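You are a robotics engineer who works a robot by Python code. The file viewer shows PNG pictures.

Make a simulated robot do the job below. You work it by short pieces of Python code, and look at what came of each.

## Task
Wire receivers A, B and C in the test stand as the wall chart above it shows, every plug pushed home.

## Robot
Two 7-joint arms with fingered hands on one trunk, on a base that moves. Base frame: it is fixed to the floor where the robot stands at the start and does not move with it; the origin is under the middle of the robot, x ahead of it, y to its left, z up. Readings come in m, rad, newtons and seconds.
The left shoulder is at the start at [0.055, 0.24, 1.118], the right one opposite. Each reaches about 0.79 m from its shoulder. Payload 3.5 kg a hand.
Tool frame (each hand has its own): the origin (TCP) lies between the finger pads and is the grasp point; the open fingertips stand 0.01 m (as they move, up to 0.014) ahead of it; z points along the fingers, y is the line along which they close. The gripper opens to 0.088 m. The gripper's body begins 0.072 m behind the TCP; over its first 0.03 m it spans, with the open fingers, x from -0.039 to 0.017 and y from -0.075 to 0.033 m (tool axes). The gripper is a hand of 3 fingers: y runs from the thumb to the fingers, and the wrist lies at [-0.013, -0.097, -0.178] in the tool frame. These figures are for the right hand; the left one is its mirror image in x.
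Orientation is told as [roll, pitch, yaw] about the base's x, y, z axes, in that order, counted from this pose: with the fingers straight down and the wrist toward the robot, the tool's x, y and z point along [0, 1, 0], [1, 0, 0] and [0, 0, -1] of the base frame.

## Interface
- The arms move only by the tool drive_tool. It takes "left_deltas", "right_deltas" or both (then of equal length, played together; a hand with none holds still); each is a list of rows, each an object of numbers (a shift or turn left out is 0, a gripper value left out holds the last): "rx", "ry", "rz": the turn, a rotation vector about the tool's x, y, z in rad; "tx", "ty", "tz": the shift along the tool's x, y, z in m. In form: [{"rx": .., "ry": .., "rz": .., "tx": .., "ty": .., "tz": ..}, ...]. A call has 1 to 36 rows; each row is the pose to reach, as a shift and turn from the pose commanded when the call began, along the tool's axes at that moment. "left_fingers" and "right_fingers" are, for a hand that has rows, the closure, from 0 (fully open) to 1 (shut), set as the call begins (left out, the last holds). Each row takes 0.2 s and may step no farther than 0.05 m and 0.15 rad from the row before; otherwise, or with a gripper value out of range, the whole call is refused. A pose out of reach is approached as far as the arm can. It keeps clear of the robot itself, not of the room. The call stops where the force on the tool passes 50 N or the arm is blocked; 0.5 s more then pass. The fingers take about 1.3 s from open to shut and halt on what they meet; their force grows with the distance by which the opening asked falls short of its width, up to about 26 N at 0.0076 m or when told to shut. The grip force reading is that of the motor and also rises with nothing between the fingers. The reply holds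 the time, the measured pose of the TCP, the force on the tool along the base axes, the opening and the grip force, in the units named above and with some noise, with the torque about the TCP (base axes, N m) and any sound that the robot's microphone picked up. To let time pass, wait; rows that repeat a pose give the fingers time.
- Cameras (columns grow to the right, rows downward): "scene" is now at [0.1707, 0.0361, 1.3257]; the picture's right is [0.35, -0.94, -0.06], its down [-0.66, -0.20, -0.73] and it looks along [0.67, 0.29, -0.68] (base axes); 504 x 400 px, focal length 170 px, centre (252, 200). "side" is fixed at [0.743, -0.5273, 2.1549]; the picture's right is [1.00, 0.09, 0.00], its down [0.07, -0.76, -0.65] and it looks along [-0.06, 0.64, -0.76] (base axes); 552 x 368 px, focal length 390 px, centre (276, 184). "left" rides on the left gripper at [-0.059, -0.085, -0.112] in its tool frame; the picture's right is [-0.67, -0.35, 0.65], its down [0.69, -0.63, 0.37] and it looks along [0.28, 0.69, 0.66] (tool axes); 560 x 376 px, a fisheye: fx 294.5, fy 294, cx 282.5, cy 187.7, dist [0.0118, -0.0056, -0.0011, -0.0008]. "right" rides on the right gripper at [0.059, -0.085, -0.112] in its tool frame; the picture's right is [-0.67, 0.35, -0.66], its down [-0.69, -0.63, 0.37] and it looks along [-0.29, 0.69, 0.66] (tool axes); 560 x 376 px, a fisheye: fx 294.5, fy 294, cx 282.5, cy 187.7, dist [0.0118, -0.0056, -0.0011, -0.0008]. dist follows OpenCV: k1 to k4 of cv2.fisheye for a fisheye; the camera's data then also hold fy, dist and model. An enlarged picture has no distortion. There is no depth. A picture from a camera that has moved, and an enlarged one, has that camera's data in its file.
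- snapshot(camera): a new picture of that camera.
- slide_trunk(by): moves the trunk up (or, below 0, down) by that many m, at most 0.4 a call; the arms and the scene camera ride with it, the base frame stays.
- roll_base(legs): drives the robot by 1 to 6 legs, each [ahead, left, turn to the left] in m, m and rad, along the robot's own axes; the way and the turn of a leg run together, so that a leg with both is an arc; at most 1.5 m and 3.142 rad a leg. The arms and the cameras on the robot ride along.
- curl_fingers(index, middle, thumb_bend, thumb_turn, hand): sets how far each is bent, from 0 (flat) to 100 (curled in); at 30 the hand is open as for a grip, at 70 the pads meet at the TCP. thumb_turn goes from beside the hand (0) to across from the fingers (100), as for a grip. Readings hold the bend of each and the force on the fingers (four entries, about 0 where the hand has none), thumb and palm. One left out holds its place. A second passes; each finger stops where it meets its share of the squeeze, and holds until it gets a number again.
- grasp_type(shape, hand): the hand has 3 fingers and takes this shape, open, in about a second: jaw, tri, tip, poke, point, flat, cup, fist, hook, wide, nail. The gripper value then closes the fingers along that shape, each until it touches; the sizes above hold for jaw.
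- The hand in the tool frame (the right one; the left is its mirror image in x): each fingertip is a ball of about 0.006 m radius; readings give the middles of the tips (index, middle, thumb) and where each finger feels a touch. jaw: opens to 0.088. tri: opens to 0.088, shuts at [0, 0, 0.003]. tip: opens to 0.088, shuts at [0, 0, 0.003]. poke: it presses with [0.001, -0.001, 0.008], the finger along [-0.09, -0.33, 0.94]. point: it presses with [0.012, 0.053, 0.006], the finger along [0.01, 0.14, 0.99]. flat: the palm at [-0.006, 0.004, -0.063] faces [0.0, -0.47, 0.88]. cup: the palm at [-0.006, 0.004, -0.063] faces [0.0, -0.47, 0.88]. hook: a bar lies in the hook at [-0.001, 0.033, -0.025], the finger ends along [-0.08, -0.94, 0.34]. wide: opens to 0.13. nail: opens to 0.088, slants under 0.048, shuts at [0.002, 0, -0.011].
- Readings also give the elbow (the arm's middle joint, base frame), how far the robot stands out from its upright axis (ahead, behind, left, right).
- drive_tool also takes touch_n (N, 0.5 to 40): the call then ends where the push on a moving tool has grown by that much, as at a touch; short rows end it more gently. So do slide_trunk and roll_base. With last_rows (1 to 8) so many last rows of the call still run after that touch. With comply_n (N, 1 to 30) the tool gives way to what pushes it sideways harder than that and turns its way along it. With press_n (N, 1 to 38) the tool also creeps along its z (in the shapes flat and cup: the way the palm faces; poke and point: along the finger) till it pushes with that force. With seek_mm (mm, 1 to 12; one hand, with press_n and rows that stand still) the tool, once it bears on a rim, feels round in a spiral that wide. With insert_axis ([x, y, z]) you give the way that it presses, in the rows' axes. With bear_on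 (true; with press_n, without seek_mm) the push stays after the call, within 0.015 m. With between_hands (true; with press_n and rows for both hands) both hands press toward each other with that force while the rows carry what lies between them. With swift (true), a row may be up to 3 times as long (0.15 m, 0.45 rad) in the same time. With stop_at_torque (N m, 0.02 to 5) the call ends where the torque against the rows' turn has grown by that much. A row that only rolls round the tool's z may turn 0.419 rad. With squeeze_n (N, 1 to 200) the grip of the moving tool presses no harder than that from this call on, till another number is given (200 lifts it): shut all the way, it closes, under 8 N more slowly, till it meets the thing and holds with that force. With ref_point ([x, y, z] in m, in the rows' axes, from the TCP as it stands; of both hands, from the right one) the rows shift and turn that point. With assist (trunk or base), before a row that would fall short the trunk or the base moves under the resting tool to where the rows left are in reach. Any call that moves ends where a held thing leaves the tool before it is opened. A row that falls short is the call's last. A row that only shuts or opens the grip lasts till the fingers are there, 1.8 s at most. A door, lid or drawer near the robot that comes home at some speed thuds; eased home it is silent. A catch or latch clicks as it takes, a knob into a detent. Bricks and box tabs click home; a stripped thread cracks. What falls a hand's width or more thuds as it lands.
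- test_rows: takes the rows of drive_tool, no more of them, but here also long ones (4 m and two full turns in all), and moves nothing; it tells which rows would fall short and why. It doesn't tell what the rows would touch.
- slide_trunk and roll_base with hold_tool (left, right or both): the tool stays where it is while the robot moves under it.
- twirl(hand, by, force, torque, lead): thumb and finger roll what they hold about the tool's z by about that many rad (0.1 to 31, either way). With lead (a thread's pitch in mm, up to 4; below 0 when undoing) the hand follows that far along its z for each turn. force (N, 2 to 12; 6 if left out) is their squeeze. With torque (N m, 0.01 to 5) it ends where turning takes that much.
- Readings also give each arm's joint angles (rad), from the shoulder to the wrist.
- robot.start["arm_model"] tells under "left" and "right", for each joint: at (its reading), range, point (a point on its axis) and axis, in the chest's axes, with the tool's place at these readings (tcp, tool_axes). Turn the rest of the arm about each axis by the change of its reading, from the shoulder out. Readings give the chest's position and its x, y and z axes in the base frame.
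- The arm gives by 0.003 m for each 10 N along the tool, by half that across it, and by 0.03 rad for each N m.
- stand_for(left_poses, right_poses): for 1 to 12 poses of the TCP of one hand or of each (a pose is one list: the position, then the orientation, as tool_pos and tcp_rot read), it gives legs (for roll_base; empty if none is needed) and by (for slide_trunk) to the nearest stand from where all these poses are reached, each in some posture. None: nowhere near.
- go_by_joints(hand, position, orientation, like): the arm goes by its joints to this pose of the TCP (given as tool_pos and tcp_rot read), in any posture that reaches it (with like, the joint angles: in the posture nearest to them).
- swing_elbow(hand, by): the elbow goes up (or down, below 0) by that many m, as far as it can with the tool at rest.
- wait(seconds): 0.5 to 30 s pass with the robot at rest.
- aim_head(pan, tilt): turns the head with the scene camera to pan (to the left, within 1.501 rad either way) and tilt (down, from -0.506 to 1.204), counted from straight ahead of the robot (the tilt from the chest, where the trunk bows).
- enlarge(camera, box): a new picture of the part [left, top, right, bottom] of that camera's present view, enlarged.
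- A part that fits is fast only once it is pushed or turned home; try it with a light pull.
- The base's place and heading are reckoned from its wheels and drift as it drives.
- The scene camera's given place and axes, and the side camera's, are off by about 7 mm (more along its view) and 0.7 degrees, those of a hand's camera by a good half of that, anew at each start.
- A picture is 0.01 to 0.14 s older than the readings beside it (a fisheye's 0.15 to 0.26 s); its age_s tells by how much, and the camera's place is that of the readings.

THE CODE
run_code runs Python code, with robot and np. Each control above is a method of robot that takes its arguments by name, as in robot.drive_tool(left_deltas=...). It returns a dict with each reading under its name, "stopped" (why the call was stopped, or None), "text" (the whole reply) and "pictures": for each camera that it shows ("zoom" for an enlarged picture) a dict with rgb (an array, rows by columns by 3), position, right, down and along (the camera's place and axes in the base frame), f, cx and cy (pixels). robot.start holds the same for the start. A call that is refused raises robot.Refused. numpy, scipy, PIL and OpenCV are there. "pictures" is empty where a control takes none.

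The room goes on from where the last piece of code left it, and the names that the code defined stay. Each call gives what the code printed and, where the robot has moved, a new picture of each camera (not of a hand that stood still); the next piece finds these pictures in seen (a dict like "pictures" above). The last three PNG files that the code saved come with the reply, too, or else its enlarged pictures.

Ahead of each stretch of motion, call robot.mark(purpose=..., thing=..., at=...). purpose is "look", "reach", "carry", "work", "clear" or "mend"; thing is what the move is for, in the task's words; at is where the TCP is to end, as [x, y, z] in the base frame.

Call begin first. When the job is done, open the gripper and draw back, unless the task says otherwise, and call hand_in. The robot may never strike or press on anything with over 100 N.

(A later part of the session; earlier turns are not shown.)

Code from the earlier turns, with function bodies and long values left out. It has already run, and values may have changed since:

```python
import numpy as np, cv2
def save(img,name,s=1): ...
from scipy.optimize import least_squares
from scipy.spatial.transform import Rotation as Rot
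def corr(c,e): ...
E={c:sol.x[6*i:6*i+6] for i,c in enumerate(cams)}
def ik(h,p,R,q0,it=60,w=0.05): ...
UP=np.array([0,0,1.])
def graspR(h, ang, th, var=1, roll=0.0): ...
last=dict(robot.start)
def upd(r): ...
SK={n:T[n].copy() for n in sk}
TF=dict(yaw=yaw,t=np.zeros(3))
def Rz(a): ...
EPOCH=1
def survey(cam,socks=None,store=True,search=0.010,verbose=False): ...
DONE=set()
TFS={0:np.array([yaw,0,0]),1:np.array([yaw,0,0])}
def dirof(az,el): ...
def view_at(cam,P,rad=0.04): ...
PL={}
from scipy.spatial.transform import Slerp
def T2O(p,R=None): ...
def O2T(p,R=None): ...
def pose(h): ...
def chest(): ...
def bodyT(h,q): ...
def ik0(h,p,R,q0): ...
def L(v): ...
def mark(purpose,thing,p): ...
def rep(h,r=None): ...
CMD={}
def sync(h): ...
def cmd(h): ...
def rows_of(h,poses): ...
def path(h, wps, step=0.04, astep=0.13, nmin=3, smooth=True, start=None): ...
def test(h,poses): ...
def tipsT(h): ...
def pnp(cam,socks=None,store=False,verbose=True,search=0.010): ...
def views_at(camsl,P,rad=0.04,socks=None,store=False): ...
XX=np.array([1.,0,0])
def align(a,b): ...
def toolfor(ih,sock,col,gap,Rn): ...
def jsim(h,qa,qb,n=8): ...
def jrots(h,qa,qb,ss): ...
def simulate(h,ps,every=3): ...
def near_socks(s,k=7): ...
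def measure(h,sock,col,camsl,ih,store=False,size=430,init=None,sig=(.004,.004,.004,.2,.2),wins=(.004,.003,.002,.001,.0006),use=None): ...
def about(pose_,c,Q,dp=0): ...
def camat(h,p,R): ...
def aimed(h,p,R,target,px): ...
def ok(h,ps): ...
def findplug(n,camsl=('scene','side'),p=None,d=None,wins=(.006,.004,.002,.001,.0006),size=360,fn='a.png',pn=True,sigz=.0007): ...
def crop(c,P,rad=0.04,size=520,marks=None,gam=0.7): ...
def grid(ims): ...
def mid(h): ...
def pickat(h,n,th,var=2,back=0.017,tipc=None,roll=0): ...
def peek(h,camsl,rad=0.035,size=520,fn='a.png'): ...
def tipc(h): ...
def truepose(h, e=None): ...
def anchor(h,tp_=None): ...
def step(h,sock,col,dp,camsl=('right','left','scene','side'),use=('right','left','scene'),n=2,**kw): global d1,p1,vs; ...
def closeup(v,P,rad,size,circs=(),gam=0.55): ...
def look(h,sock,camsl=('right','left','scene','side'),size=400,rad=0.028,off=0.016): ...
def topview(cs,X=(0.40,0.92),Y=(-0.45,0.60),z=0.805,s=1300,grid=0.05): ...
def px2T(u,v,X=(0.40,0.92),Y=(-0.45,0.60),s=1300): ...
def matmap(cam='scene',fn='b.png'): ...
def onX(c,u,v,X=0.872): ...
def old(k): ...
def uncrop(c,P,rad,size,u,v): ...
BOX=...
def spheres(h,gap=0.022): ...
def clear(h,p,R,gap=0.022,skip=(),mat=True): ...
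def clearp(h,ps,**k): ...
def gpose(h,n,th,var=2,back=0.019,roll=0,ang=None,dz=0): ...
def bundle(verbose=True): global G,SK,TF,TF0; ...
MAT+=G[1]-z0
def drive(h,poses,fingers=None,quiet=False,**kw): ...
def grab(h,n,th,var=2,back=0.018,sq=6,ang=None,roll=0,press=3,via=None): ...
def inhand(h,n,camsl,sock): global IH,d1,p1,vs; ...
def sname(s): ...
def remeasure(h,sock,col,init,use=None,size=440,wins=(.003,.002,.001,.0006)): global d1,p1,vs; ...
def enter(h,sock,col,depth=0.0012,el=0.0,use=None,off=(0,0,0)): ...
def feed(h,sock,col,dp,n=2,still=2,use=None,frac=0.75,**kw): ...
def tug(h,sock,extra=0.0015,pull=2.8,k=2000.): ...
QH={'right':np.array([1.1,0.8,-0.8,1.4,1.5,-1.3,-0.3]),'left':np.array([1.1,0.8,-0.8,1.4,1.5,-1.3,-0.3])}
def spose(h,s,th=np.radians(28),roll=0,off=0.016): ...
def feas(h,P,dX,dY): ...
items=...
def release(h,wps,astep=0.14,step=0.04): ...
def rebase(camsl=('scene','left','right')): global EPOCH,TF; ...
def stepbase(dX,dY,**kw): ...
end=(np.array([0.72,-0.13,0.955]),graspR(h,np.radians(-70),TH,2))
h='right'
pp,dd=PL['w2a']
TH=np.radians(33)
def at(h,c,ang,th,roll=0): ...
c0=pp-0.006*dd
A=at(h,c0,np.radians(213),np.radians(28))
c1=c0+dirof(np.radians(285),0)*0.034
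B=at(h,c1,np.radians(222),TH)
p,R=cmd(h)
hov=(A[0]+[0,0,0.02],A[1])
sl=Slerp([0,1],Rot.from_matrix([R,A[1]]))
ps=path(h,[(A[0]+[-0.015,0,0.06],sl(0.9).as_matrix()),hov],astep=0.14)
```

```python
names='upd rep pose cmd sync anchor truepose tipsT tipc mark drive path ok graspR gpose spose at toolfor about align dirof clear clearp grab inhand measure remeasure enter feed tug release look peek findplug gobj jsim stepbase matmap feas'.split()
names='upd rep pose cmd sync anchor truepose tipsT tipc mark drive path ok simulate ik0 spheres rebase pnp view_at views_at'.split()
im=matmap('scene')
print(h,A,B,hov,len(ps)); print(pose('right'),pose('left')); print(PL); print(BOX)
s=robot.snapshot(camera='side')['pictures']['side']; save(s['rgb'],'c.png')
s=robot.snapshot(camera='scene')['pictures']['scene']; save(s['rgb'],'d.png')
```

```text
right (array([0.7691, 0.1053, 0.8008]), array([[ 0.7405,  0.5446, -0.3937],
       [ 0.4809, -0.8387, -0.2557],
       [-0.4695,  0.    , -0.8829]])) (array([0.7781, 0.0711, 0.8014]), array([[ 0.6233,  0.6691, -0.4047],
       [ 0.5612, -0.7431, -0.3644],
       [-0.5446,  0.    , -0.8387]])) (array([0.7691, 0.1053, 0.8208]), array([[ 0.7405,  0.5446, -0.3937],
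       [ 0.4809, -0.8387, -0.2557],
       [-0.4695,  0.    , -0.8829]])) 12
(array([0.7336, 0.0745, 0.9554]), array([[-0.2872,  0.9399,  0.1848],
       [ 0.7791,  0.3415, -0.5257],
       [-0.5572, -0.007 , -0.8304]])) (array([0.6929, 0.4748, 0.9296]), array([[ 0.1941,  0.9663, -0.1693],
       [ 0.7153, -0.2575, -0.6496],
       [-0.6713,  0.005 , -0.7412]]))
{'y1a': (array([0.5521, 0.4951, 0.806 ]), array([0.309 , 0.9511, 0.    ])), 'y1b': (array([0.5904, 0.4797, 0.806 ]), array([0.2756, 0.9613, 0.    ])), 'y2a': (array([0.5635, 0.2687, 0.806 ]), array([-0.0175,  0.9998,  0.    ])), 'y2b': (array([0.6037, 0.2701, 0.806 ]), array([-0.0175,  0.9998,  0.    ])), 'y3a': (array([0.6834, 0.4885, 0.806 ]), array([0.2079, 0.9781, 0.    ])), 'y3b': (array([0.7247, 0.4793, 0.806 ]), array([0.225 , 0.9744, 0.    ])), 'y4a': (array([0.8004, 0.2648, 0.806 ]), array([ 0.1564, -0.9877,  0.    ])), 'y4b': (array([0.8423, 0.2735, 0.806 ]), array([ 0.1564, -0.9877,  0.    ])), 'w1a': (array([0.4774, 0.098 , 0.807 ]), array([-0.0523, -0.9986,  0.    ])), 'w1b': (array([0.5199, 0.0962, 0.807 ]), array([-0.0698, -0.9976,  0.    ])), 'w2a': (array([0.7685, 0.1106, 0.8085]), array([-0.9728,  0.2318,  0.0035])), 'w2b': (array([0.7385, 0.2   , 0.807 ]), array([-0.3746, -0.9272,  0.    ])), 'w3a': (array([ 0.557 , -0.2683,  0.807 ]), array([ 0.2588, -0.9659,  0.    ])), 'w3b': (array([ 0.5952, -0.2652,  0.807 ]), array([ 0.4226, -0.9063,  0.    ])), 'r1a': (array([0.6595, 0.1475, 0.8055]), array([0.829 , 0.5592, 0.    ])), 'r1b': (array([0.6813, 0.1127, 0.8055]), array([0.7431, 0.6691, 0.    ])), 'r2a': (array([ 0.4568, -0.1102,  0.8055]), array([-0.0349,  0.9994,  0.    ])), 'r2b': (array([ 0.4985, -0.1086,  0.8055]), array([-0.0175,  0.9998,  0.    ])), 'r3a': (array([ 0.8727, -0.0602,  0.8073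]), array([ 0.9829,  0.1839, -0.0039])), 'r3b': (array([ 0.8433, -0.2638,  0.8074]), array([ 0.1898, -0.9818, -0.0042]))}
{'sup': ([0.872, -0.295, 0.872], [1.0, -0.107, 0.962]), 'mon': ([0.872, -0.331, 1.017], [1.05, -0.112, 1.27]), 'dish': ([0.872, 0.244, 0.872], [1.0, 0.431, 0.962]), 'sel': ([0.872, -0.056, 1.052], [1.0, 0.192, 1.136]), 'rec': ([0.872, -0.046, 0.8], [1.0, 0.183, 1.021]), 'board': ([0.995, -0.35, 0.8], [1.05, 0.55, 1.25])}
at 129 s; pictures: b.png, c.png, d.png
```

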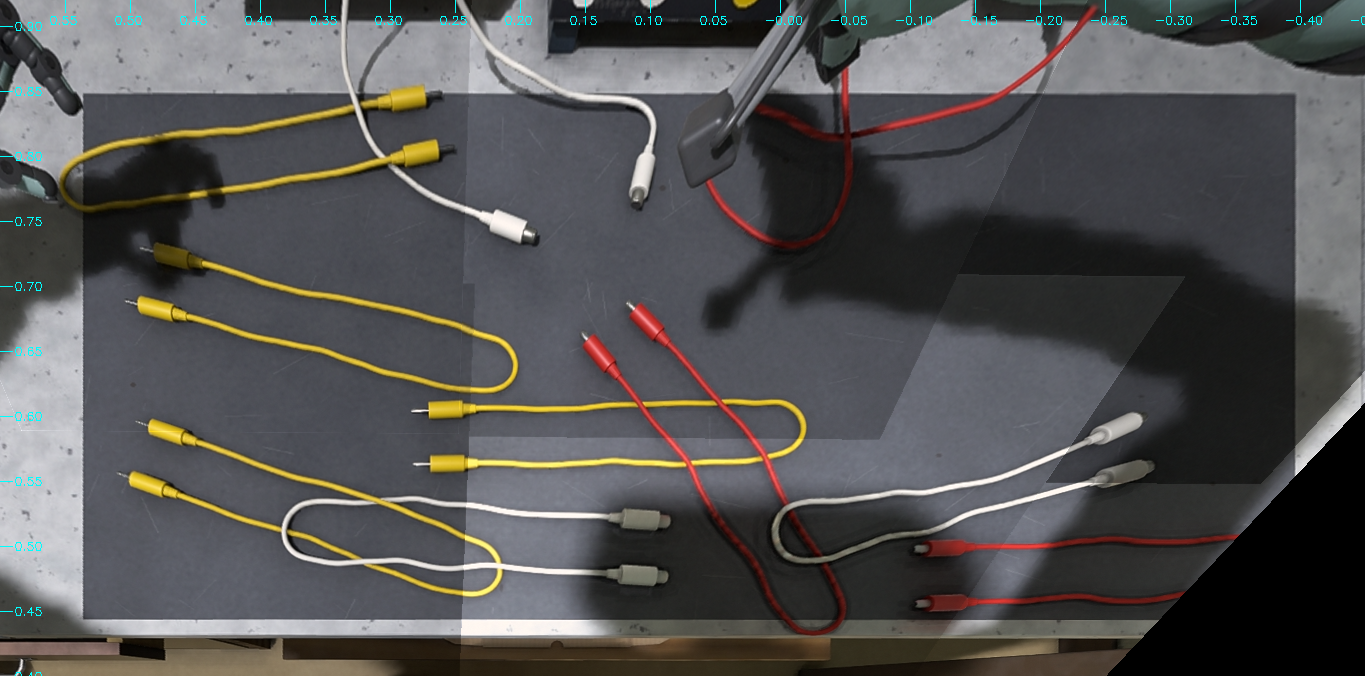

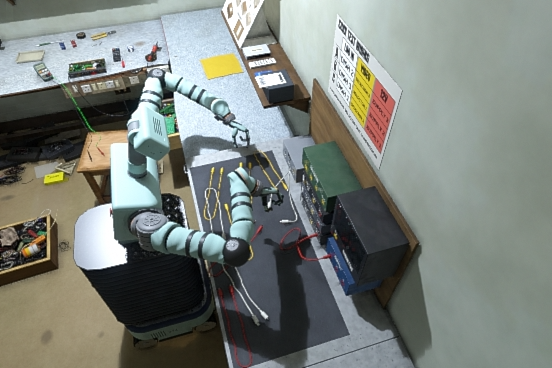

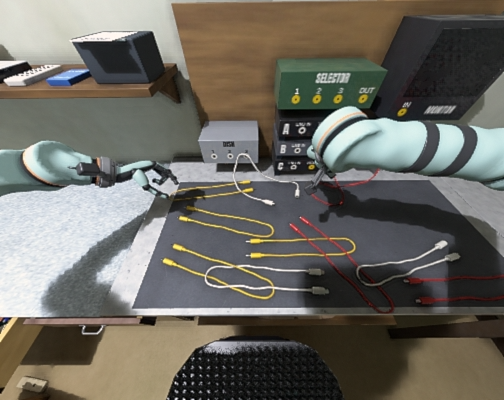

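```python
h='right'
mark('reach','white lead plug',A[0])
assert ok(h,ps)
r=drive(h,ps,fingers=0.65)
anchor(h)
findplug('w2a',('right','scene','side'))
print(PL['w2a'],tipsT(h))
peek(h,('right','scene','side'),rad=0.05,size=420,fn='b.png')
```

```text
t 131.5 right p [0.7696 0.1046 0.8201] F [ 0.4  0.2 -0.4] w 0.0315 g 0.0 ff [0.1, 0.1, 0.0, 0.0, 0.0, 0.0] q [ 1.92  0.48 -1.82  1.11  2.29 -2.28  2.62] stop: None
right pnp ['CL', 'BV', 'BL', 'AV'] [ 1.3  3.3  0.3 -1.   2.  -0.5] res mm 0.05
fit p [0.7688 0.1106 0.8085] az 166.0 el 0.4 n [57, 49, 41] sd mm [0.08 0.1  0.1 ] deg [0.4 0.4] 
(array([0.7688, 0.1106, 0.8085]), array([-0.9703,  0.242 ,  0.0064])) [[0.7867 0.0895 0.8294]
 [0.7775 0.1133 0.8593]
 [0.7631 0.1261 0.8292]]
at 131 s; pictures: scene, right, side, a.png, b.png
```

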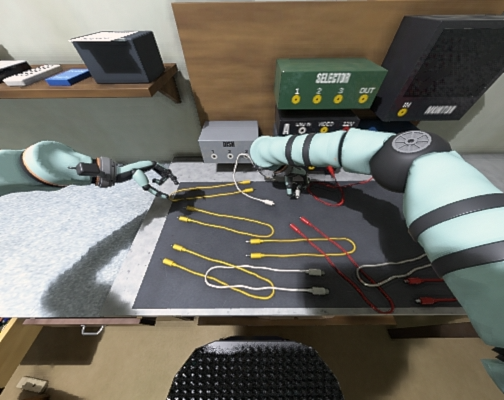

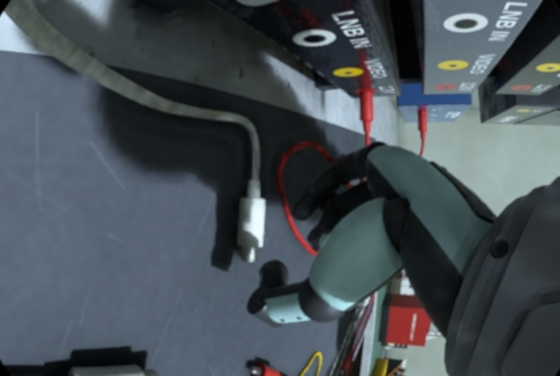

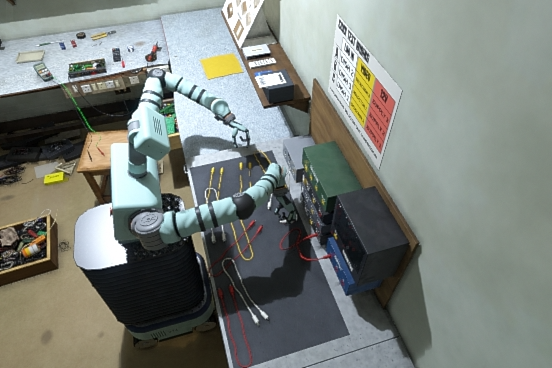

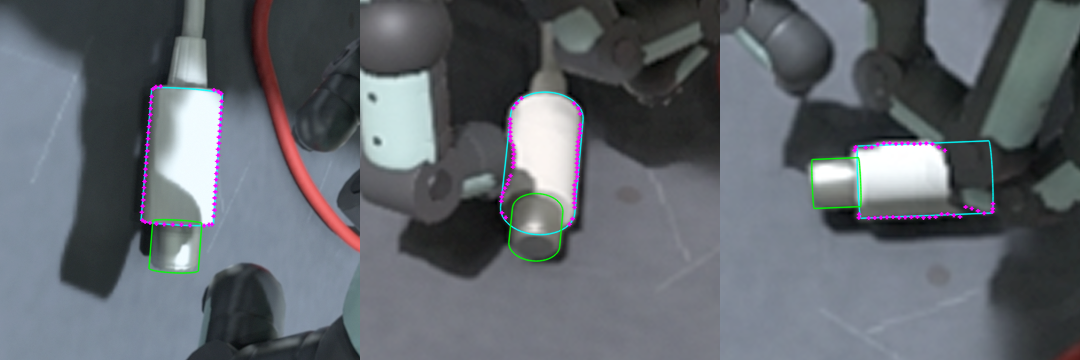

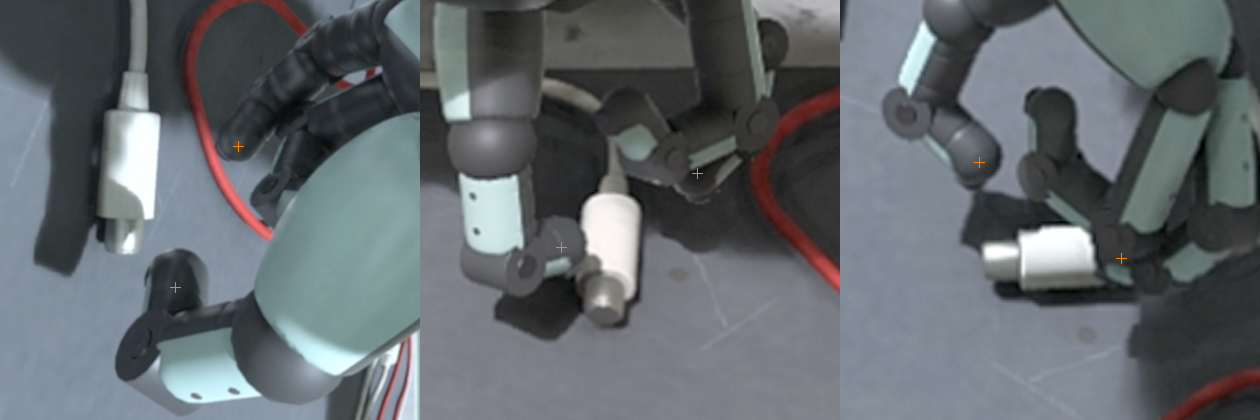

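```python
mark('work','white lead plug (turn it on the mat for the grasp)',B[0])
ps=path(h,[A],step=0.012,nmin=3)+path(h,[B],start=A,step=0.01,nmin=4)+[B]
clearp(h,ps,gap=0.04)
assert ok(h,ps)
r=drive(h,ps)
print(tipsT(h))
peek(h,('right','scene','side'),rad=0.05,size=420,fn='b.png')
```

```text
clearance 15.1 mm idxPIP-mat row 8/10
t 133.7 right p [0.7803 0.0733 0.8007] F [-0.2  0.2  1.1] w 0.0308 g 0.0 ff [0.1, 0.0, 0.0, 0.0, 0.2, 0.0] q [ 1.84  0.53 -1.79  1.14  2.09 -2.23  2.42] stop: None
[[0.7999 0.0621 0.8094]
 [0.7889 0.085  0.8389]
 [0.771  0.094  0.8093]]
at 134 s; pictures: scene, right, side, b.png
```

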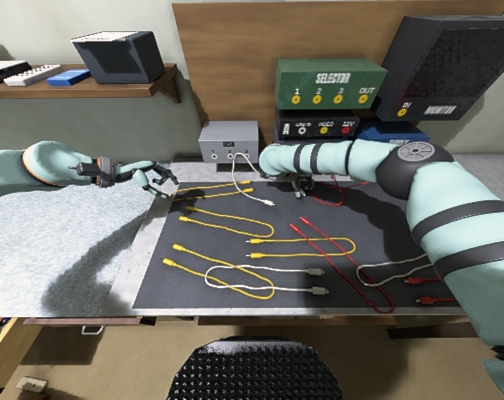

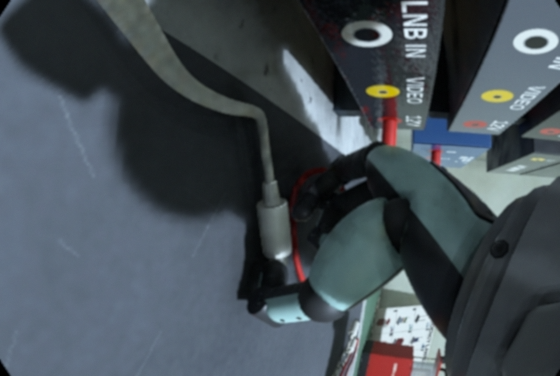

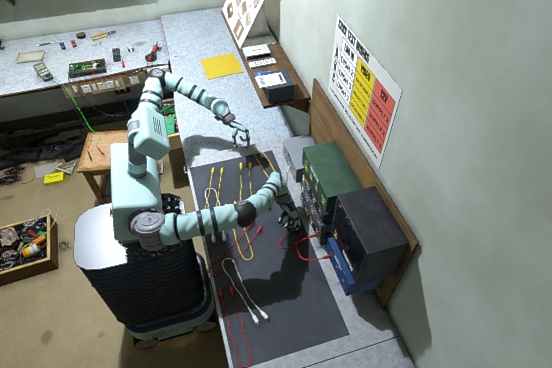

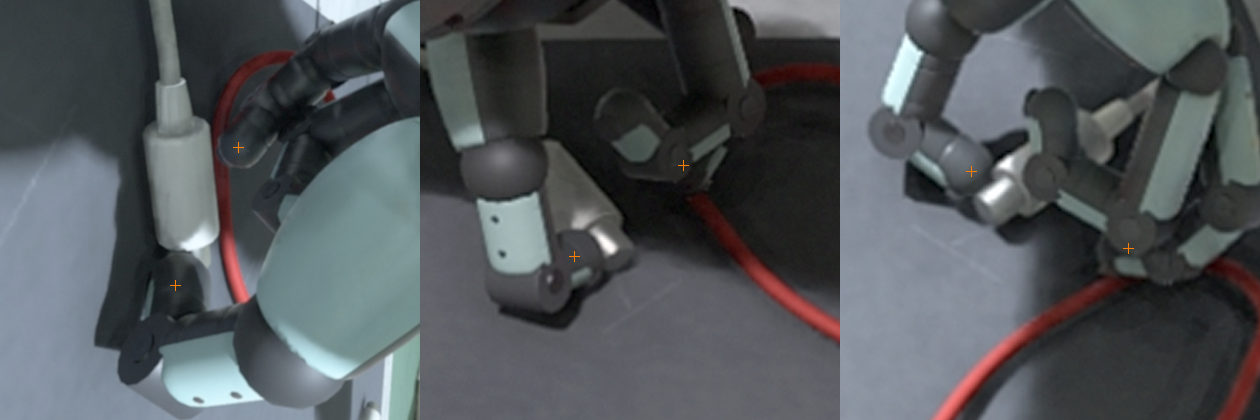

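```python
findplug('w2a',('right','scene','side'),p=[0.779,0.089],d=dirof(np.radians(208),0))
pp,dd=PL['w2a'];print(pp,np.degrees(np.arctan2(dd[1],dd[0]))%360)
print(tipsT(h))
```

```text
fit p [0.779  0.0868 0.8086] az -156.6 el 0.2 n [58, 29, 28] sd mm [0.11 0.13 0.1 ] deg [0.5 0.4] 
[0.779  0.0868 0.8086] 203.39706371231827
[[0.7999 0.0621 0.8094]
 [0.7889 0.085  0.8389]
 [0.771  0.094  0.8093]]
at 134 s; pictures: a.png
```

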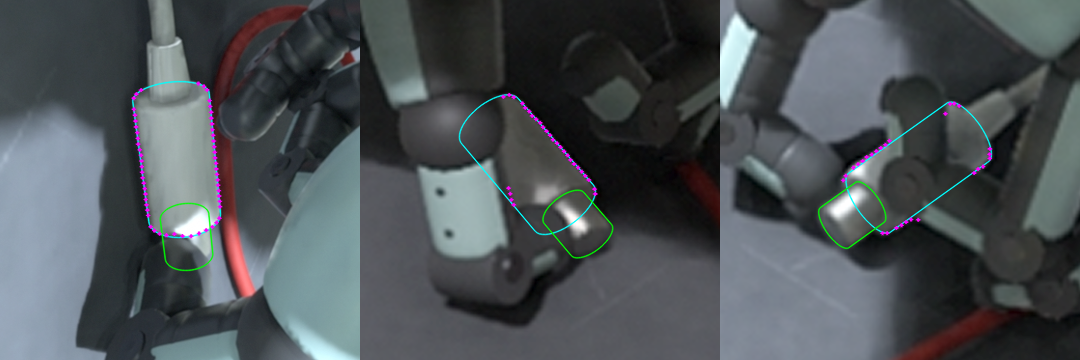

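```python
q0=np.array(last[h+'_joint angles'])
for ang in (200,203.4,208,213,220):
  for th in (28,33,38):
    P=gpose(h,'w2a',np.radians(th),back=0.018,ang=np.radians(ang));q,e,m=ik0(h,*P,q0)
    print(ang,th,np.round(q,2),round(e,4),round(m,2),clear(h,*P,gap=0.03))
print([ (j['range']) for j in robot.start['arm_model']['right']['joints']] if 'joints' in robot.start['arm_model']['right'] else robot.start['arm_model']['right'].keys())
```

```text
200 28 [ 1.83  0.32 -1.84  0.67  2.37 -2.33  2.58] 0.0 0.43 (np.float64(0.001405848934086379), 'wrist', 'rec')
200 33 [ 1.78  0.18 -1.85  0.38  2.4  -2.42  2.44] 0.0 0.34 (np.float64(-0.006568374076737674), 'wrist', 'rec')
200 38 [ 1.64  0.12 -0.9   0.29  1.63 -2.76  2.52] 0.0181 0.1 (np.float64(-0.015482804255862945), 'wrist', 'dish')
203.4 28 [ 1.83  0.35 -1.82  0.75  2.31 -2.3   2.55] 0.0 0.45 (np.float64(0.007486940332090901), 'cam', 'dish')
203.4 33 [ 1.8   0.25 -1.84  0.53  2.36 -2.39  2.45] 0.0 0.48 (np.float64(-0.00010024129202124143), 'wrist', 'dish')
203.4 38 [ 1.73  0.13 -1.61  0.27  2.18 -2.53  2.36] 0.0071 0.23 (np.float64(-0.012317653701072254), 'wrist', 'dish')
208 28 [ 1.83  0.39 -1.8   0.84  2.24 -2.26  2.52] 0.0 0.48 (np.float64(0.011773113820134264), 'cam', 'dish')
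208 33 [ 1.81  0.3  -1.82  0.67  2.29 -2.34  2.44] 0.0 0.52 (np.float64(0.006949163127220603), 'wrist', 'dish')
208 38 [ 1.78  0.17 -1.84  0.39  2.31 -2.42  2.3 ] 0.0 0.36 (np.float64(-0.005630946333439045), 'wrist', 'dish')
213 28 [ 1.83  0.43 -1.78  0.93  2.16 -2.22  2.48] 0.0 0.52 (np.float64(0.013071796920140821), 'idxPIP', 'mat')
213 33 [ 1.82  0.35 -1.8   0.79  2.22 -2.3   2.41] 0.0 0.56 (np.float64(0.012117782238440511), 'idxPIP', 'mat')
213 38 [ 1.8   0.26 -1.82  0.61  2.26 -2.37  2.32] 0.0 0.49 (np.float64(0.0036443916683530087), 'wrist', 'dish')
220 28 [ 1.83  0.48 -1.75  1.05  2.05 -2.18  2.42] 0.0 0.59 (np.float64(0.013071796920140821), 'idxPIP', 'mat')
220 33 [ 1.82  0.41 -1.78  0.93  2.11 -2.25  2.36] 0.0 0.61 (np.float64(0.012117782238440511), 'idxPIP', 'mat')
220 38 [ 1.81  0.34 -1.8   0.8   2.16 -2.32  2.3 ] 0.0 0.54 (np.float64(0.01104871210553926), 'idxPIP', 'mat')
dict_keys(['at', 'range', 'point', 'axis', 'slides', 'tcp', 'tool_axes'])
at 134 s; pictures: none, as the robot has not moved
```

```python
tt=np.array(last[h+'_fingertips'])[2]
R2=graspR(h,np.radians(228),TH,2);B2=(np.array([0.7820,0.0805,0.8090])-R2@tt,R2)
mark('work','white lead plug (turn it on the mat for the grasp)',B2[0])
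ps=path(h,[B2],step=0.01,nmin=4)+[B2]
clearp(h,ps,gap=0.04);assert ok(h,ps)
r=drive(h,ps);print(tipsT(h))
findplug('w2a',('right','scene','side'),p=[0.788,0.076],d=dirof(np.radians(222),0))
pp,dd=PL['w2a'];print(pp,np.degrees(np.arctan2(dd[1],dd[0]))%360)
peek(h,('right','scene','side'),rad=0.05,size=420,fn='b.png')
```

```text
clearance 14.2 mm idxPIP-mat row 3/5
t 135.2 right p [0.7943 0.0625 0.7982] F [-1.7  2.6  3.3] w 0.0306 g 0.0 ff [0.1, 0.0, 0.1, 0.0, 0.1, 0.0] q [ 1.82  0.55 -1.75  1.14  1.95 -2.17  2.28] stop: None
[[0.8149 0.0535 0.8069]
 [0.8017 0.0754 0.8363]
 [0.7828 0.0822 0.8067]]
fit p [0.7924 0.0775 0.8088] az -147.6 el 0.1 n [54, 19, 29] sd mm [0.13 0.15 0.11] deg [0.6 0.4] 
[0.7924 0.0775 0.8088] 212.4427262973275
at 135 s; pictures: scene, right, side, a.png, b.png
```

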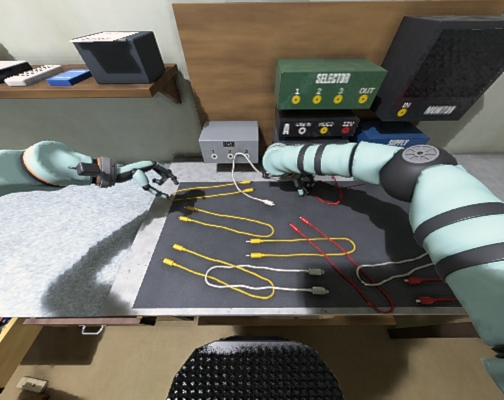

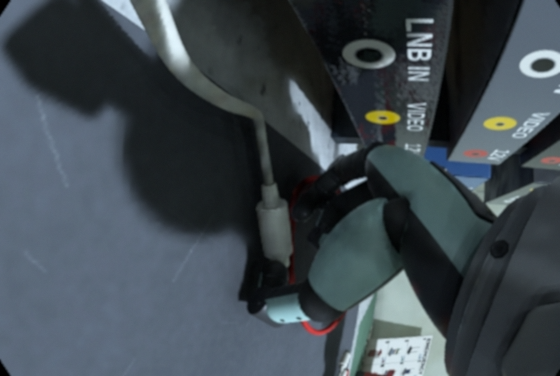

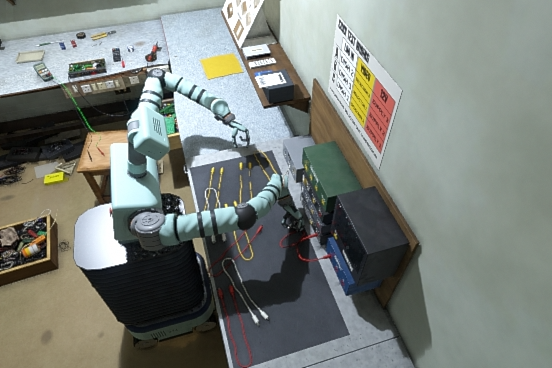

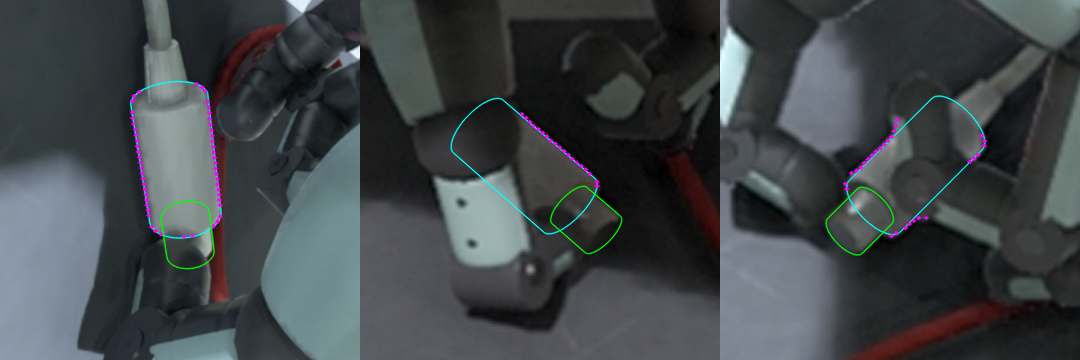

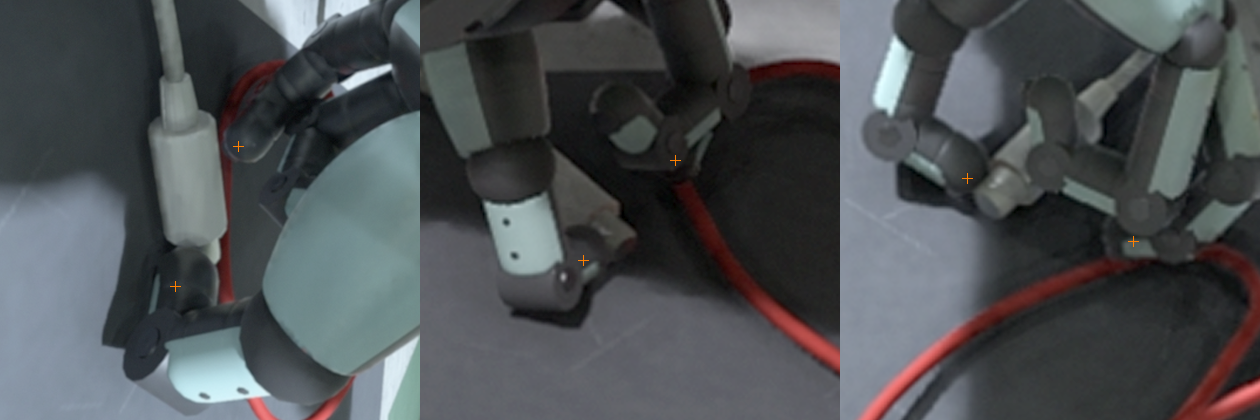

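```python
print(last['text'])
q0=np.array(last[h+'_joint angles'])
print('now',clear(h,*pose(h),gap=0.04,mat=False), cmd(h)[0], truepose(h)[0])
for ang in (212.4,217,222,228):
  for th in (28,31,33):
    P=gpose(h,'w2a',np.radians(th),back=0.018,ang=np.radians(ang));q,e,m=ik0(h,*P,q0)
    print(ang,th,np.round(q,2),round(e,4),round(m,2),clear(h,*P,gap=0.03,mat=False))
```

```text
time: 135.2
left_tool_pos: [0.4488, 0.7155, 0.9295]
left_tcp_rot: [-0.736, -0.003, 0.149]
left_contact_force: [0.7, 0.3, 0.1]
left_torque: [-0.01, 0.04, -0.05]
left_width: 0.0344
left_grip_force: 0.1
left_shape: tip
left_bend: [53.0, 93.0, 55.0, 100.0]
left_finger forces: [0.0, 0.0, 0.1, 0.0, 0.0, 0.0]
left_fingertips: [[0.0002, 0.024, 0.0034], [0.0073, -0.0026, -0.0401], [-0.0005, -0.0234, 0.0029]]
left_joint angles: [2.072, 1.686, -2.018, 2.016, -0.686, 0.449, 3.028]
left_elbow: [0.0614, 0.8597, 1.1566]
right_tool_pos: [0.7063, 0.3773, 0.7982]
right_tcp_rot: [-0.574, -0.006, -0.324]
right_contact_force: [-2.6, 1.7, 3.3]
right_torque: [-0.04, -0.04, 0.0]
right_width: 0.0306
right_grip_force: 0.0
right_shape: nail
right_bend: [66.0, 93.0, 47.0, 100.0]
right_finger forces: [0.1, 0.0, 0.1, 0.0, 0.1, 0.0]
right_fingertips: [[0.0013, 0.0214, -0.0111], [-0.0085, -0.0029, -0.0399], [0.0012, -0.0216, -0.011]]
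right_joint angles: [1.815, 0.553, -1.751, 1.143, 1.953, -2.168, 2.281]
right_elbow: [0.5439, 0.235, 1.0678]
right joints allow a turn about the tool's z of: [0.698, -2.269]
trunk travel left (down, up): [-0.139, 0.315]
robot x, y, heading: [0.0609, 0.3135, 0.398]
stands out: [0.676, 0.259, 0.579, 0.334]
chest position: [0.1103, 0.3346, 1.0557]
chest axes: [[0.8877, 0.3788, -0.2617], [-0.3928, 0.9196, -0.0015], [0.2401, 0.1041, 0.9652]]
head pan, tilt: [0.0, 0.62]
right pnp ['CV', 'CL', 'BP', 'BV', 'BL', 'AP'] [ 0.7  3.2  0.4 -0.6 -0.9 -0.8] res mm 0.05
now (np.float64(0.020058652914464688), 'idxPIP', 'rec') [0.7934 0.0608 0.8004] [0.7926 0.0621 0.8011]
212.4 28 [ 1.81  0.4  -1.76  0.83  2.12 -2.22  2.41] 0.0 0.59 (np.float64(0.011987091096292597), 'wrist', 'rec')
212.4 31 [ 1.8   0.35 -1.77  0.73  2.15 -2.26  2.36] 0.0 0.6 (np.float64(0.007351407222001248), 'wrist', 'rec')
212.4 33 [ 1.8   0.31 -1.77  0.66  2.16 -2.29  2.32] 0.0 0.57 (np.float64(0.004727478072131322), 'wrist', 'rec')
217 28 [ 1.81  0.44 -1.74  0.92  2.06 -2.18  2.37] 0.0 0.63 (np.float64(0.01411795670686645), 'idxMCP', 'rec')
217 31 [ 1.81  0.39 -1.76  0.83  2.09 -2.23  2.33] 0.0 0.64 (np.float64(0.012167202072394087), 'idxMCP', 'rec')
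217 33 [ 1.8   0.36 -1.76  0.77  2.1  -2.25  2.3 ] 0.0 0.61 (np.float64(0.010908333419324632), 'idxMCP', 'rec')
222 28 [ 1.81  0.48 -1.73  1.01  1.98 -2.15  2.33] 0.0 0.67 (np.float64(0.014146647750781902), 'idxMCP', 'rec')
222 31 [ 1.81  0.44 -1.74  0.93  2.01 -2.19  2.29] 0.0 0.68 (np.float64(0.012331435186168646), 'idxMCP', 'rec')
222 33 [ 1.8   0.41 -1.75  0.88  2.03 -2.21  2.27] 0.0 0.65 (np.float64(0.011160035074709982), 'idxMCP', 'rec')
228 28 [ 1.8   0.52 -1.71  1.1   1.9  -2.1   2.27] 0.0 0.73 (np.float64(0.014594993667071851), 'idxMCP', 'rec')
228 31 [ 1.8   0.48 -1.73  1.04  1.93 -2.14  2.24] 0.0 0.72 (np.float64(0.012960568932633762), 'idxMCP', 'rec')
228 33 [ 1.8   0.46 -1.73  1.    1.94 -2.17  2.22] 0.0 0.69 (np.float64(0.011905835534785423), 'idxMCP', 'rec')
at 135 s; pictures: 2984_zoom.png, 2985_zoom.png, 2986_zoom.png
```

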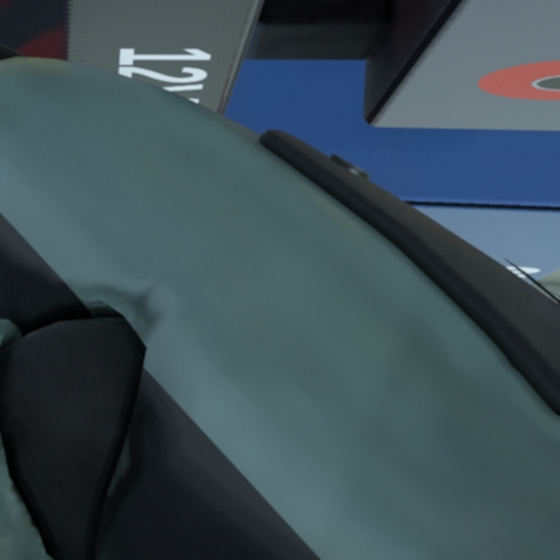

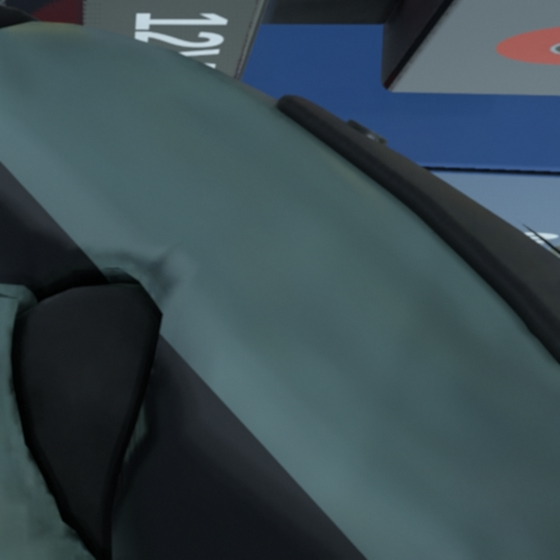

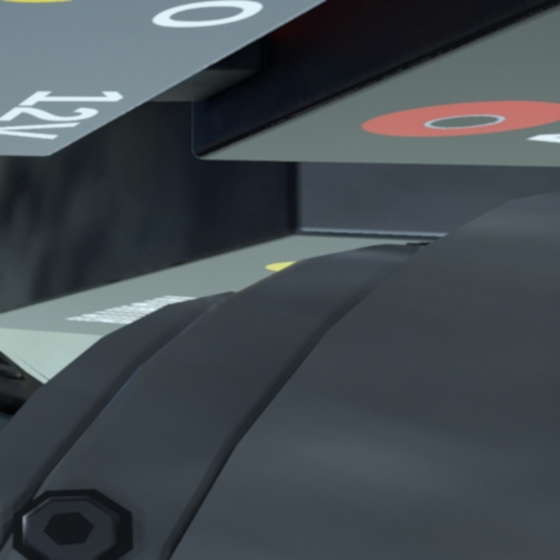

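```python
TH=np.radians(31)
P=gpose(h,'w2a',TH,back=0.018,ang=np.radians(215),dz=0.005)
p,R=cmd(h)
via=(p+[-0.003,0.011,0.004],Slerp([0,1],Rot.from_matrix([R,P[1]]))(0.4).as_matrix())
mark('reach','white lead plug',P[0])
ps=path(h,[via,P],step=0.012,astep=0.07)
clearp(h,ps,gap=0.04,mat=False);assert ok(h,ps)
r=drive(h,ps,fingers=0.69)
anchor(h)
findplug('w2a',('right','scene','side'))
pp,dd=PL['w2a'];print(pp,np.degrees(np.arctan2(dd[1],dd[0]))%360);print(tipsT(h))
peek(h,('right','scene','side'),rad=0.05,size=420,fn='b.png')
```

```text
clearance 12.2 mm idxMCP-rec row 4/5
t 136.6 right p [0.8051 0.0851 0.8024] F [-0.1  0.4 -0.6] w 0.0272 g 0.0 ff [0.0, 0.0, 0.1, 0.1, 0.1, 0.0] q [ 1.82  0.39 -1.75  0.8   2.12 -2.25  2.35] stop: None
right no sockets seen
right no sockets seen
fit p [0.7899 0.0745 0.8084] az -125.1 el 0.1 n [13, 7, 30] sd mm [0.21 0.23 0.23] deg [0.8 0.5] 
[0.7899 0.0745 0.8084] 234.89484960707205
[[0.8219 0.0721 0.8108]
 [0.8144 0.095  0.841 ]
 [0.7989 0.106  0.8118]]
at 137 s; pictures: scene, right, side, a.png, b.png
```

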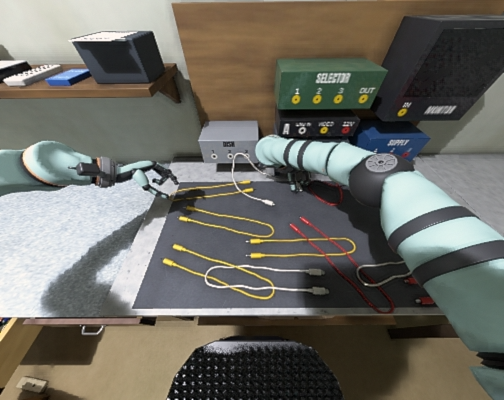

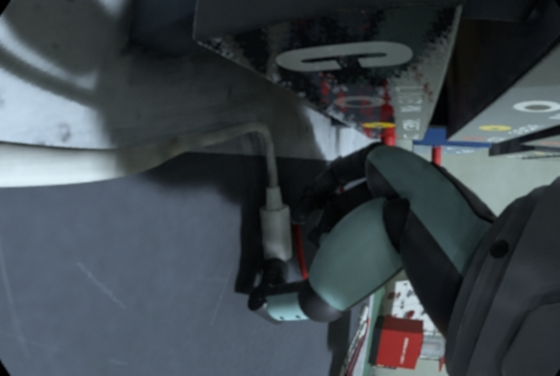

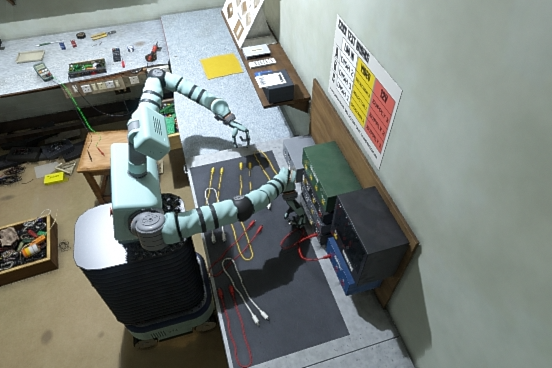

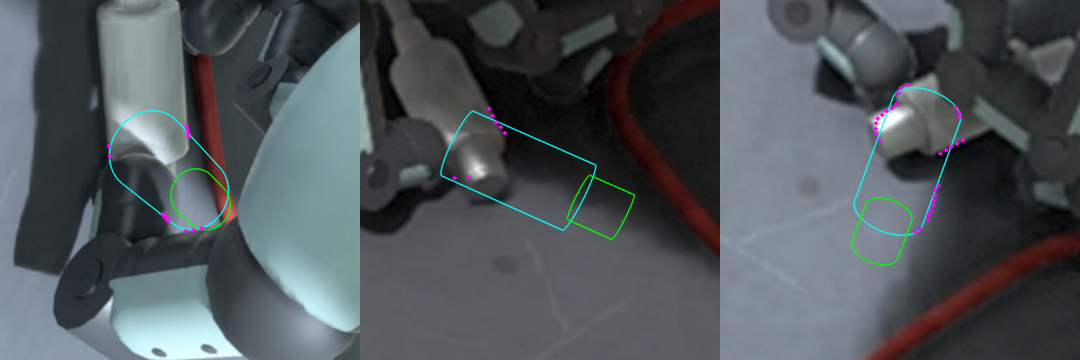

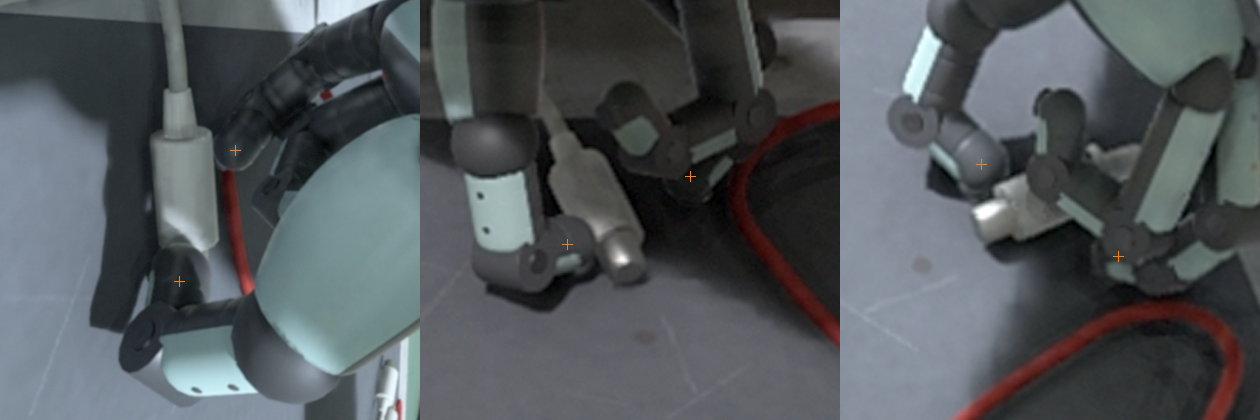

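```python
findplug('w2a',('right','scene','side'),p=[0.801,0.092],d=dirof(np.radians(192),0))
pp,dd=PL['w2a'];print(pp,np.degrees(np.arctan2(dd[1],dd[0]))%360);print(tipsT(h))
vs=[view_at(c,np.array([0.84,0.2,0.85]),0.16) for c in('scene','side','left')]
save(np.hstack([crop(v,np.array([0.84,0.2,0.85]),0.14,560) for v in vs if v is not None]),'b.png')
```

```text
right no sockets seen
fit p [0.8021 0.0935 0.8081] az -170.2 el 0.4 n [44, 38, 26] sd mm [0.2  0.13 0.1 ] deg [0.6 0.4] 
[0.8021 0.0935 0.8081] 189.81069839232774
[[0.8219 0.0721 0.8108]
 [0.8144 0.095  0.841 ]
 [0.7989 0.106  0.8118]]
at 137 s; pictures: a.png, b.png
```

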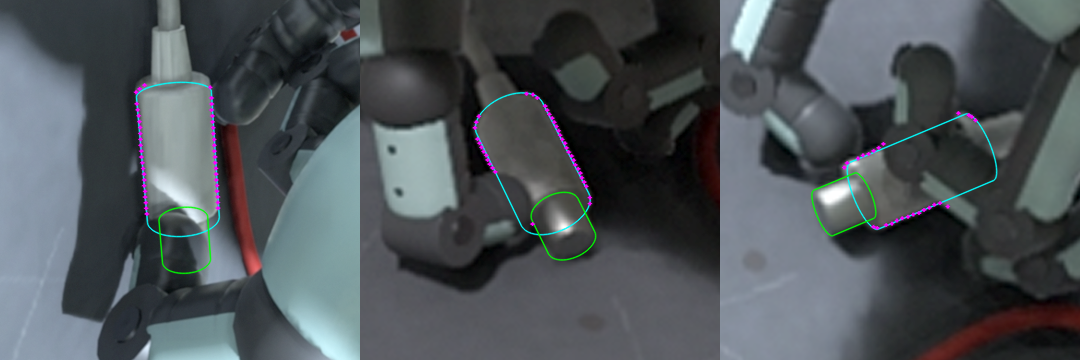

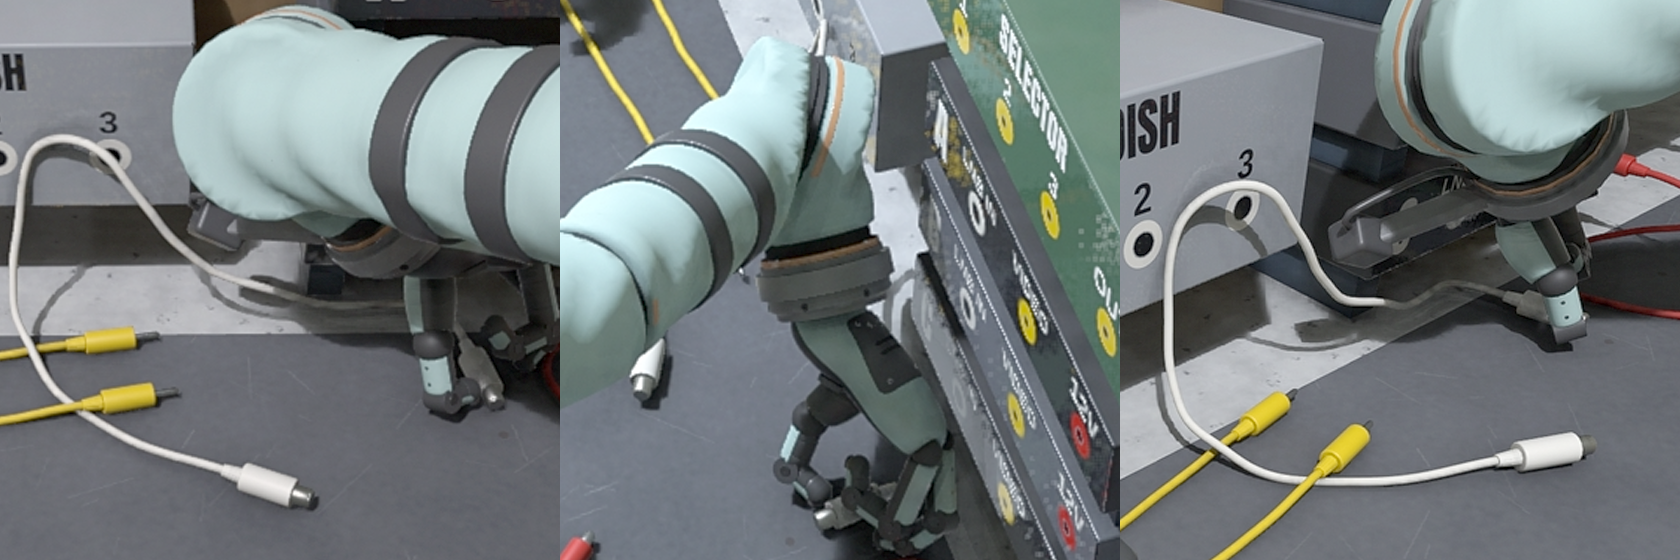

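```python
CMD[h]=T2O(*P)
p,R=cmd(h);dn=L(R.T@-UP)
mark('mend','white lead plug (draw it out from the rack)',p+[0,0,-0.004])
r=drive(h,[(p+[0,0,-0.002],R),(p+[0,0,-0.0035],R)]+[(p+[0,0,-0.0035],R)]*4,fingers=1.0,squeeze_n=4)
t=np.array(last[h+'_fingertips']);print(t,np.linalg.norm(t[0]-t[2]),last.get(h+'_touch'));print(tipsT(h))
findplug('w2a',('right','scene','side'),p=[0.803,0.087],d=dirof(np.radians(200),0))
peek(h,('right','scene','side'),rad=0.04,size=420,fn='b.png')
```

```text
t 138.3 right p [0.8067 0.0838 0.7991] F [ 0.1  0.5 -0.4] w 0.0115 g 3.3 ff [2.8, 0.0, 0.1, 0.0, 2.4, 0.1] q [ 1.81  0.39 -1.75  0.81  2.11 -2.24  2.36] stop: None
[[ 0.0023  0.0105 -0.0096]
 [-0.0069 -0.0031 -0.0443]
 [ 0.002  -0.0146 -0.0125]] 0.02526875541058562 [[0.0033, 0.0063, -0.011], None, [0.0009, -0.0084, -0.0111]]
[[0.8183 0.0791 0.8062]
 [0.8184 0.0959 0.8408]
 [0.8049 0.1004 0.8088]]
right no sockets seen
fit p [0.8042 0.0887 0.8089] az -157.8 el 0.3 n [38, 37, 23] sd mm [0.17 0.12 0.11] deg [0.6 0.4]
at 138 s; pictures: scene, right, side, a.png, b.png
```

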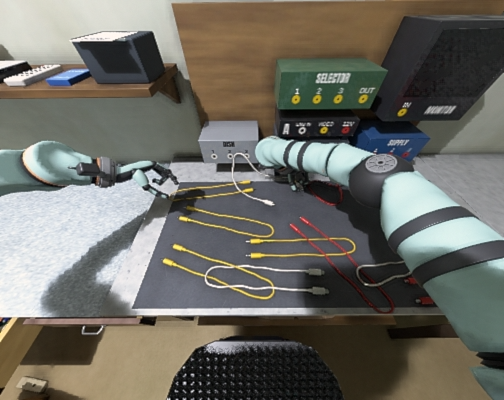

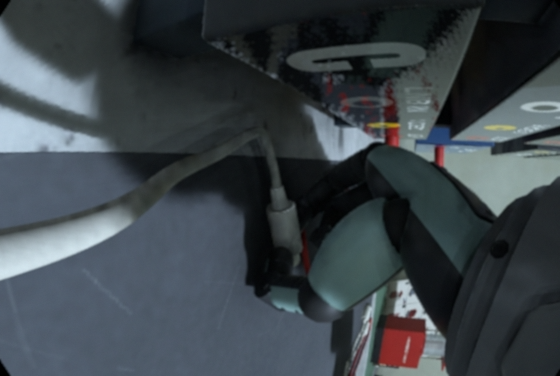

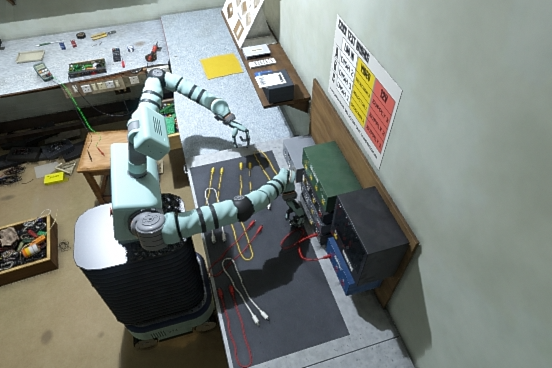

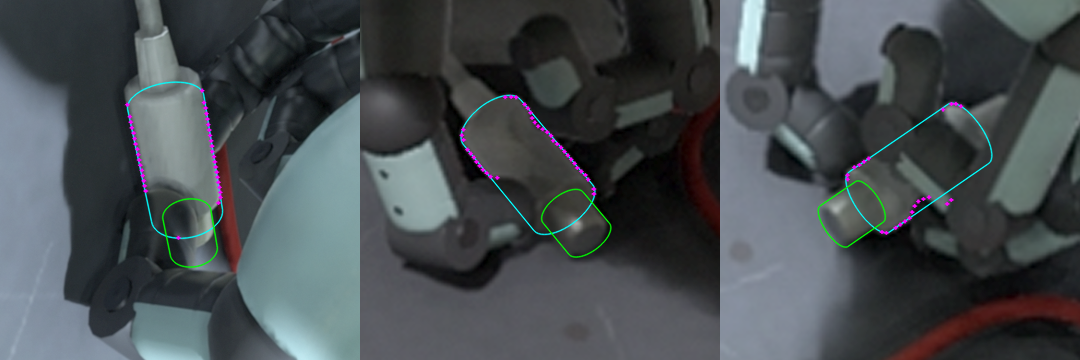

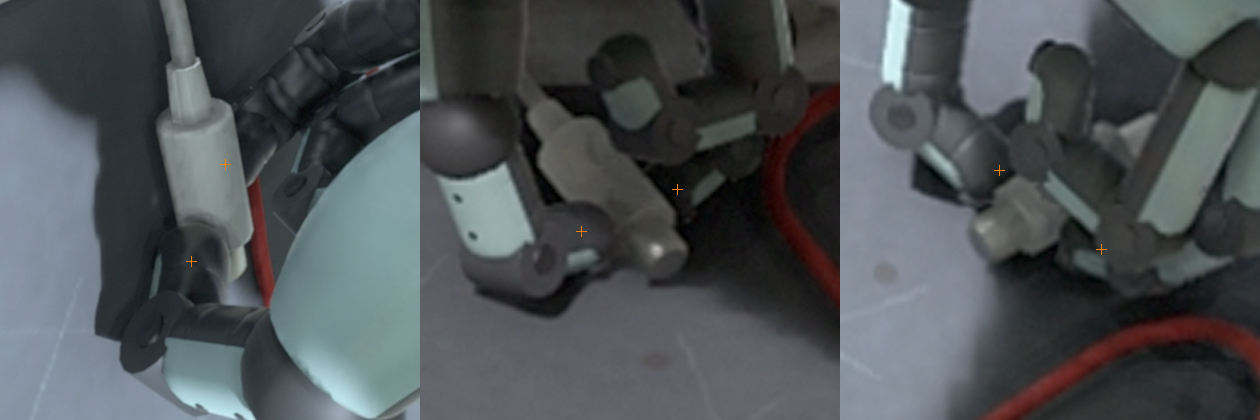

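```python
p,R=cmd(h);c0=p+R@tipc(h);print(c0)
Pm=at(h,[0.782,0.084,c0[2]+0.002],np.radians(226),TH)
Pe=at(h,[0.752,0.080,c0[2]+0.001],np.radians(248),TH)
ps=path(h,[Pm,Pe],step=0.012,astep=0.08);clearp(h,ps,gap=0.022,mat=False);assert ok(h,ps)
mark('mend','white lead plug (draw it out from the rack)',Pe[0])
r=drive(h,ps);t=np.array(last[h+'_fingertips']);print(np.linalg.norm(t[0]-t[2]));print(tipsT(h))
findplug('w2a',('right','scene','side'),p=[0.747,0.074],d=dirof(np.radians(233),0),sigz=.002)
vs=[view_at(c,np.array([0.80,0.16,0.83]),0.16) for c in('scene','side','left')]
save(np.hstack([crop(v,np.array([0.80,0.16,0.83]),0.14,520) for v in vs if v is not None]),'b.png')
```

```text
[0.8076 0.0872 0.8083]
clearance 16.7 mm idxMCP-rec row 0/9
t 140.4 right p [0.7517 0.0769 0.7998] F [ 0.3 -0.3  0.4] w 0.009 g 2.7 ff [2.9, 0.1, 0.0, 0.1, 2.9, 0.1] q [ 1.81  0.74 -1.72  1.65  1.73 -2.09  2.28] stop: None
0.023721298446754552
[[0.7629 0.0815 0.8072]
 [0.7551 0.0937 0.8418]
 [0.7406 0.0896 0.8077]]
fit p [0.7478 0.0802 0.8095] az -122.1 el -0.2 n [48, 19, 26] sd mm [0.19 0.22 0.12] deg [0.9 0.5]
at 140 s; pictures: scene, right, side, a.png, b.png
```

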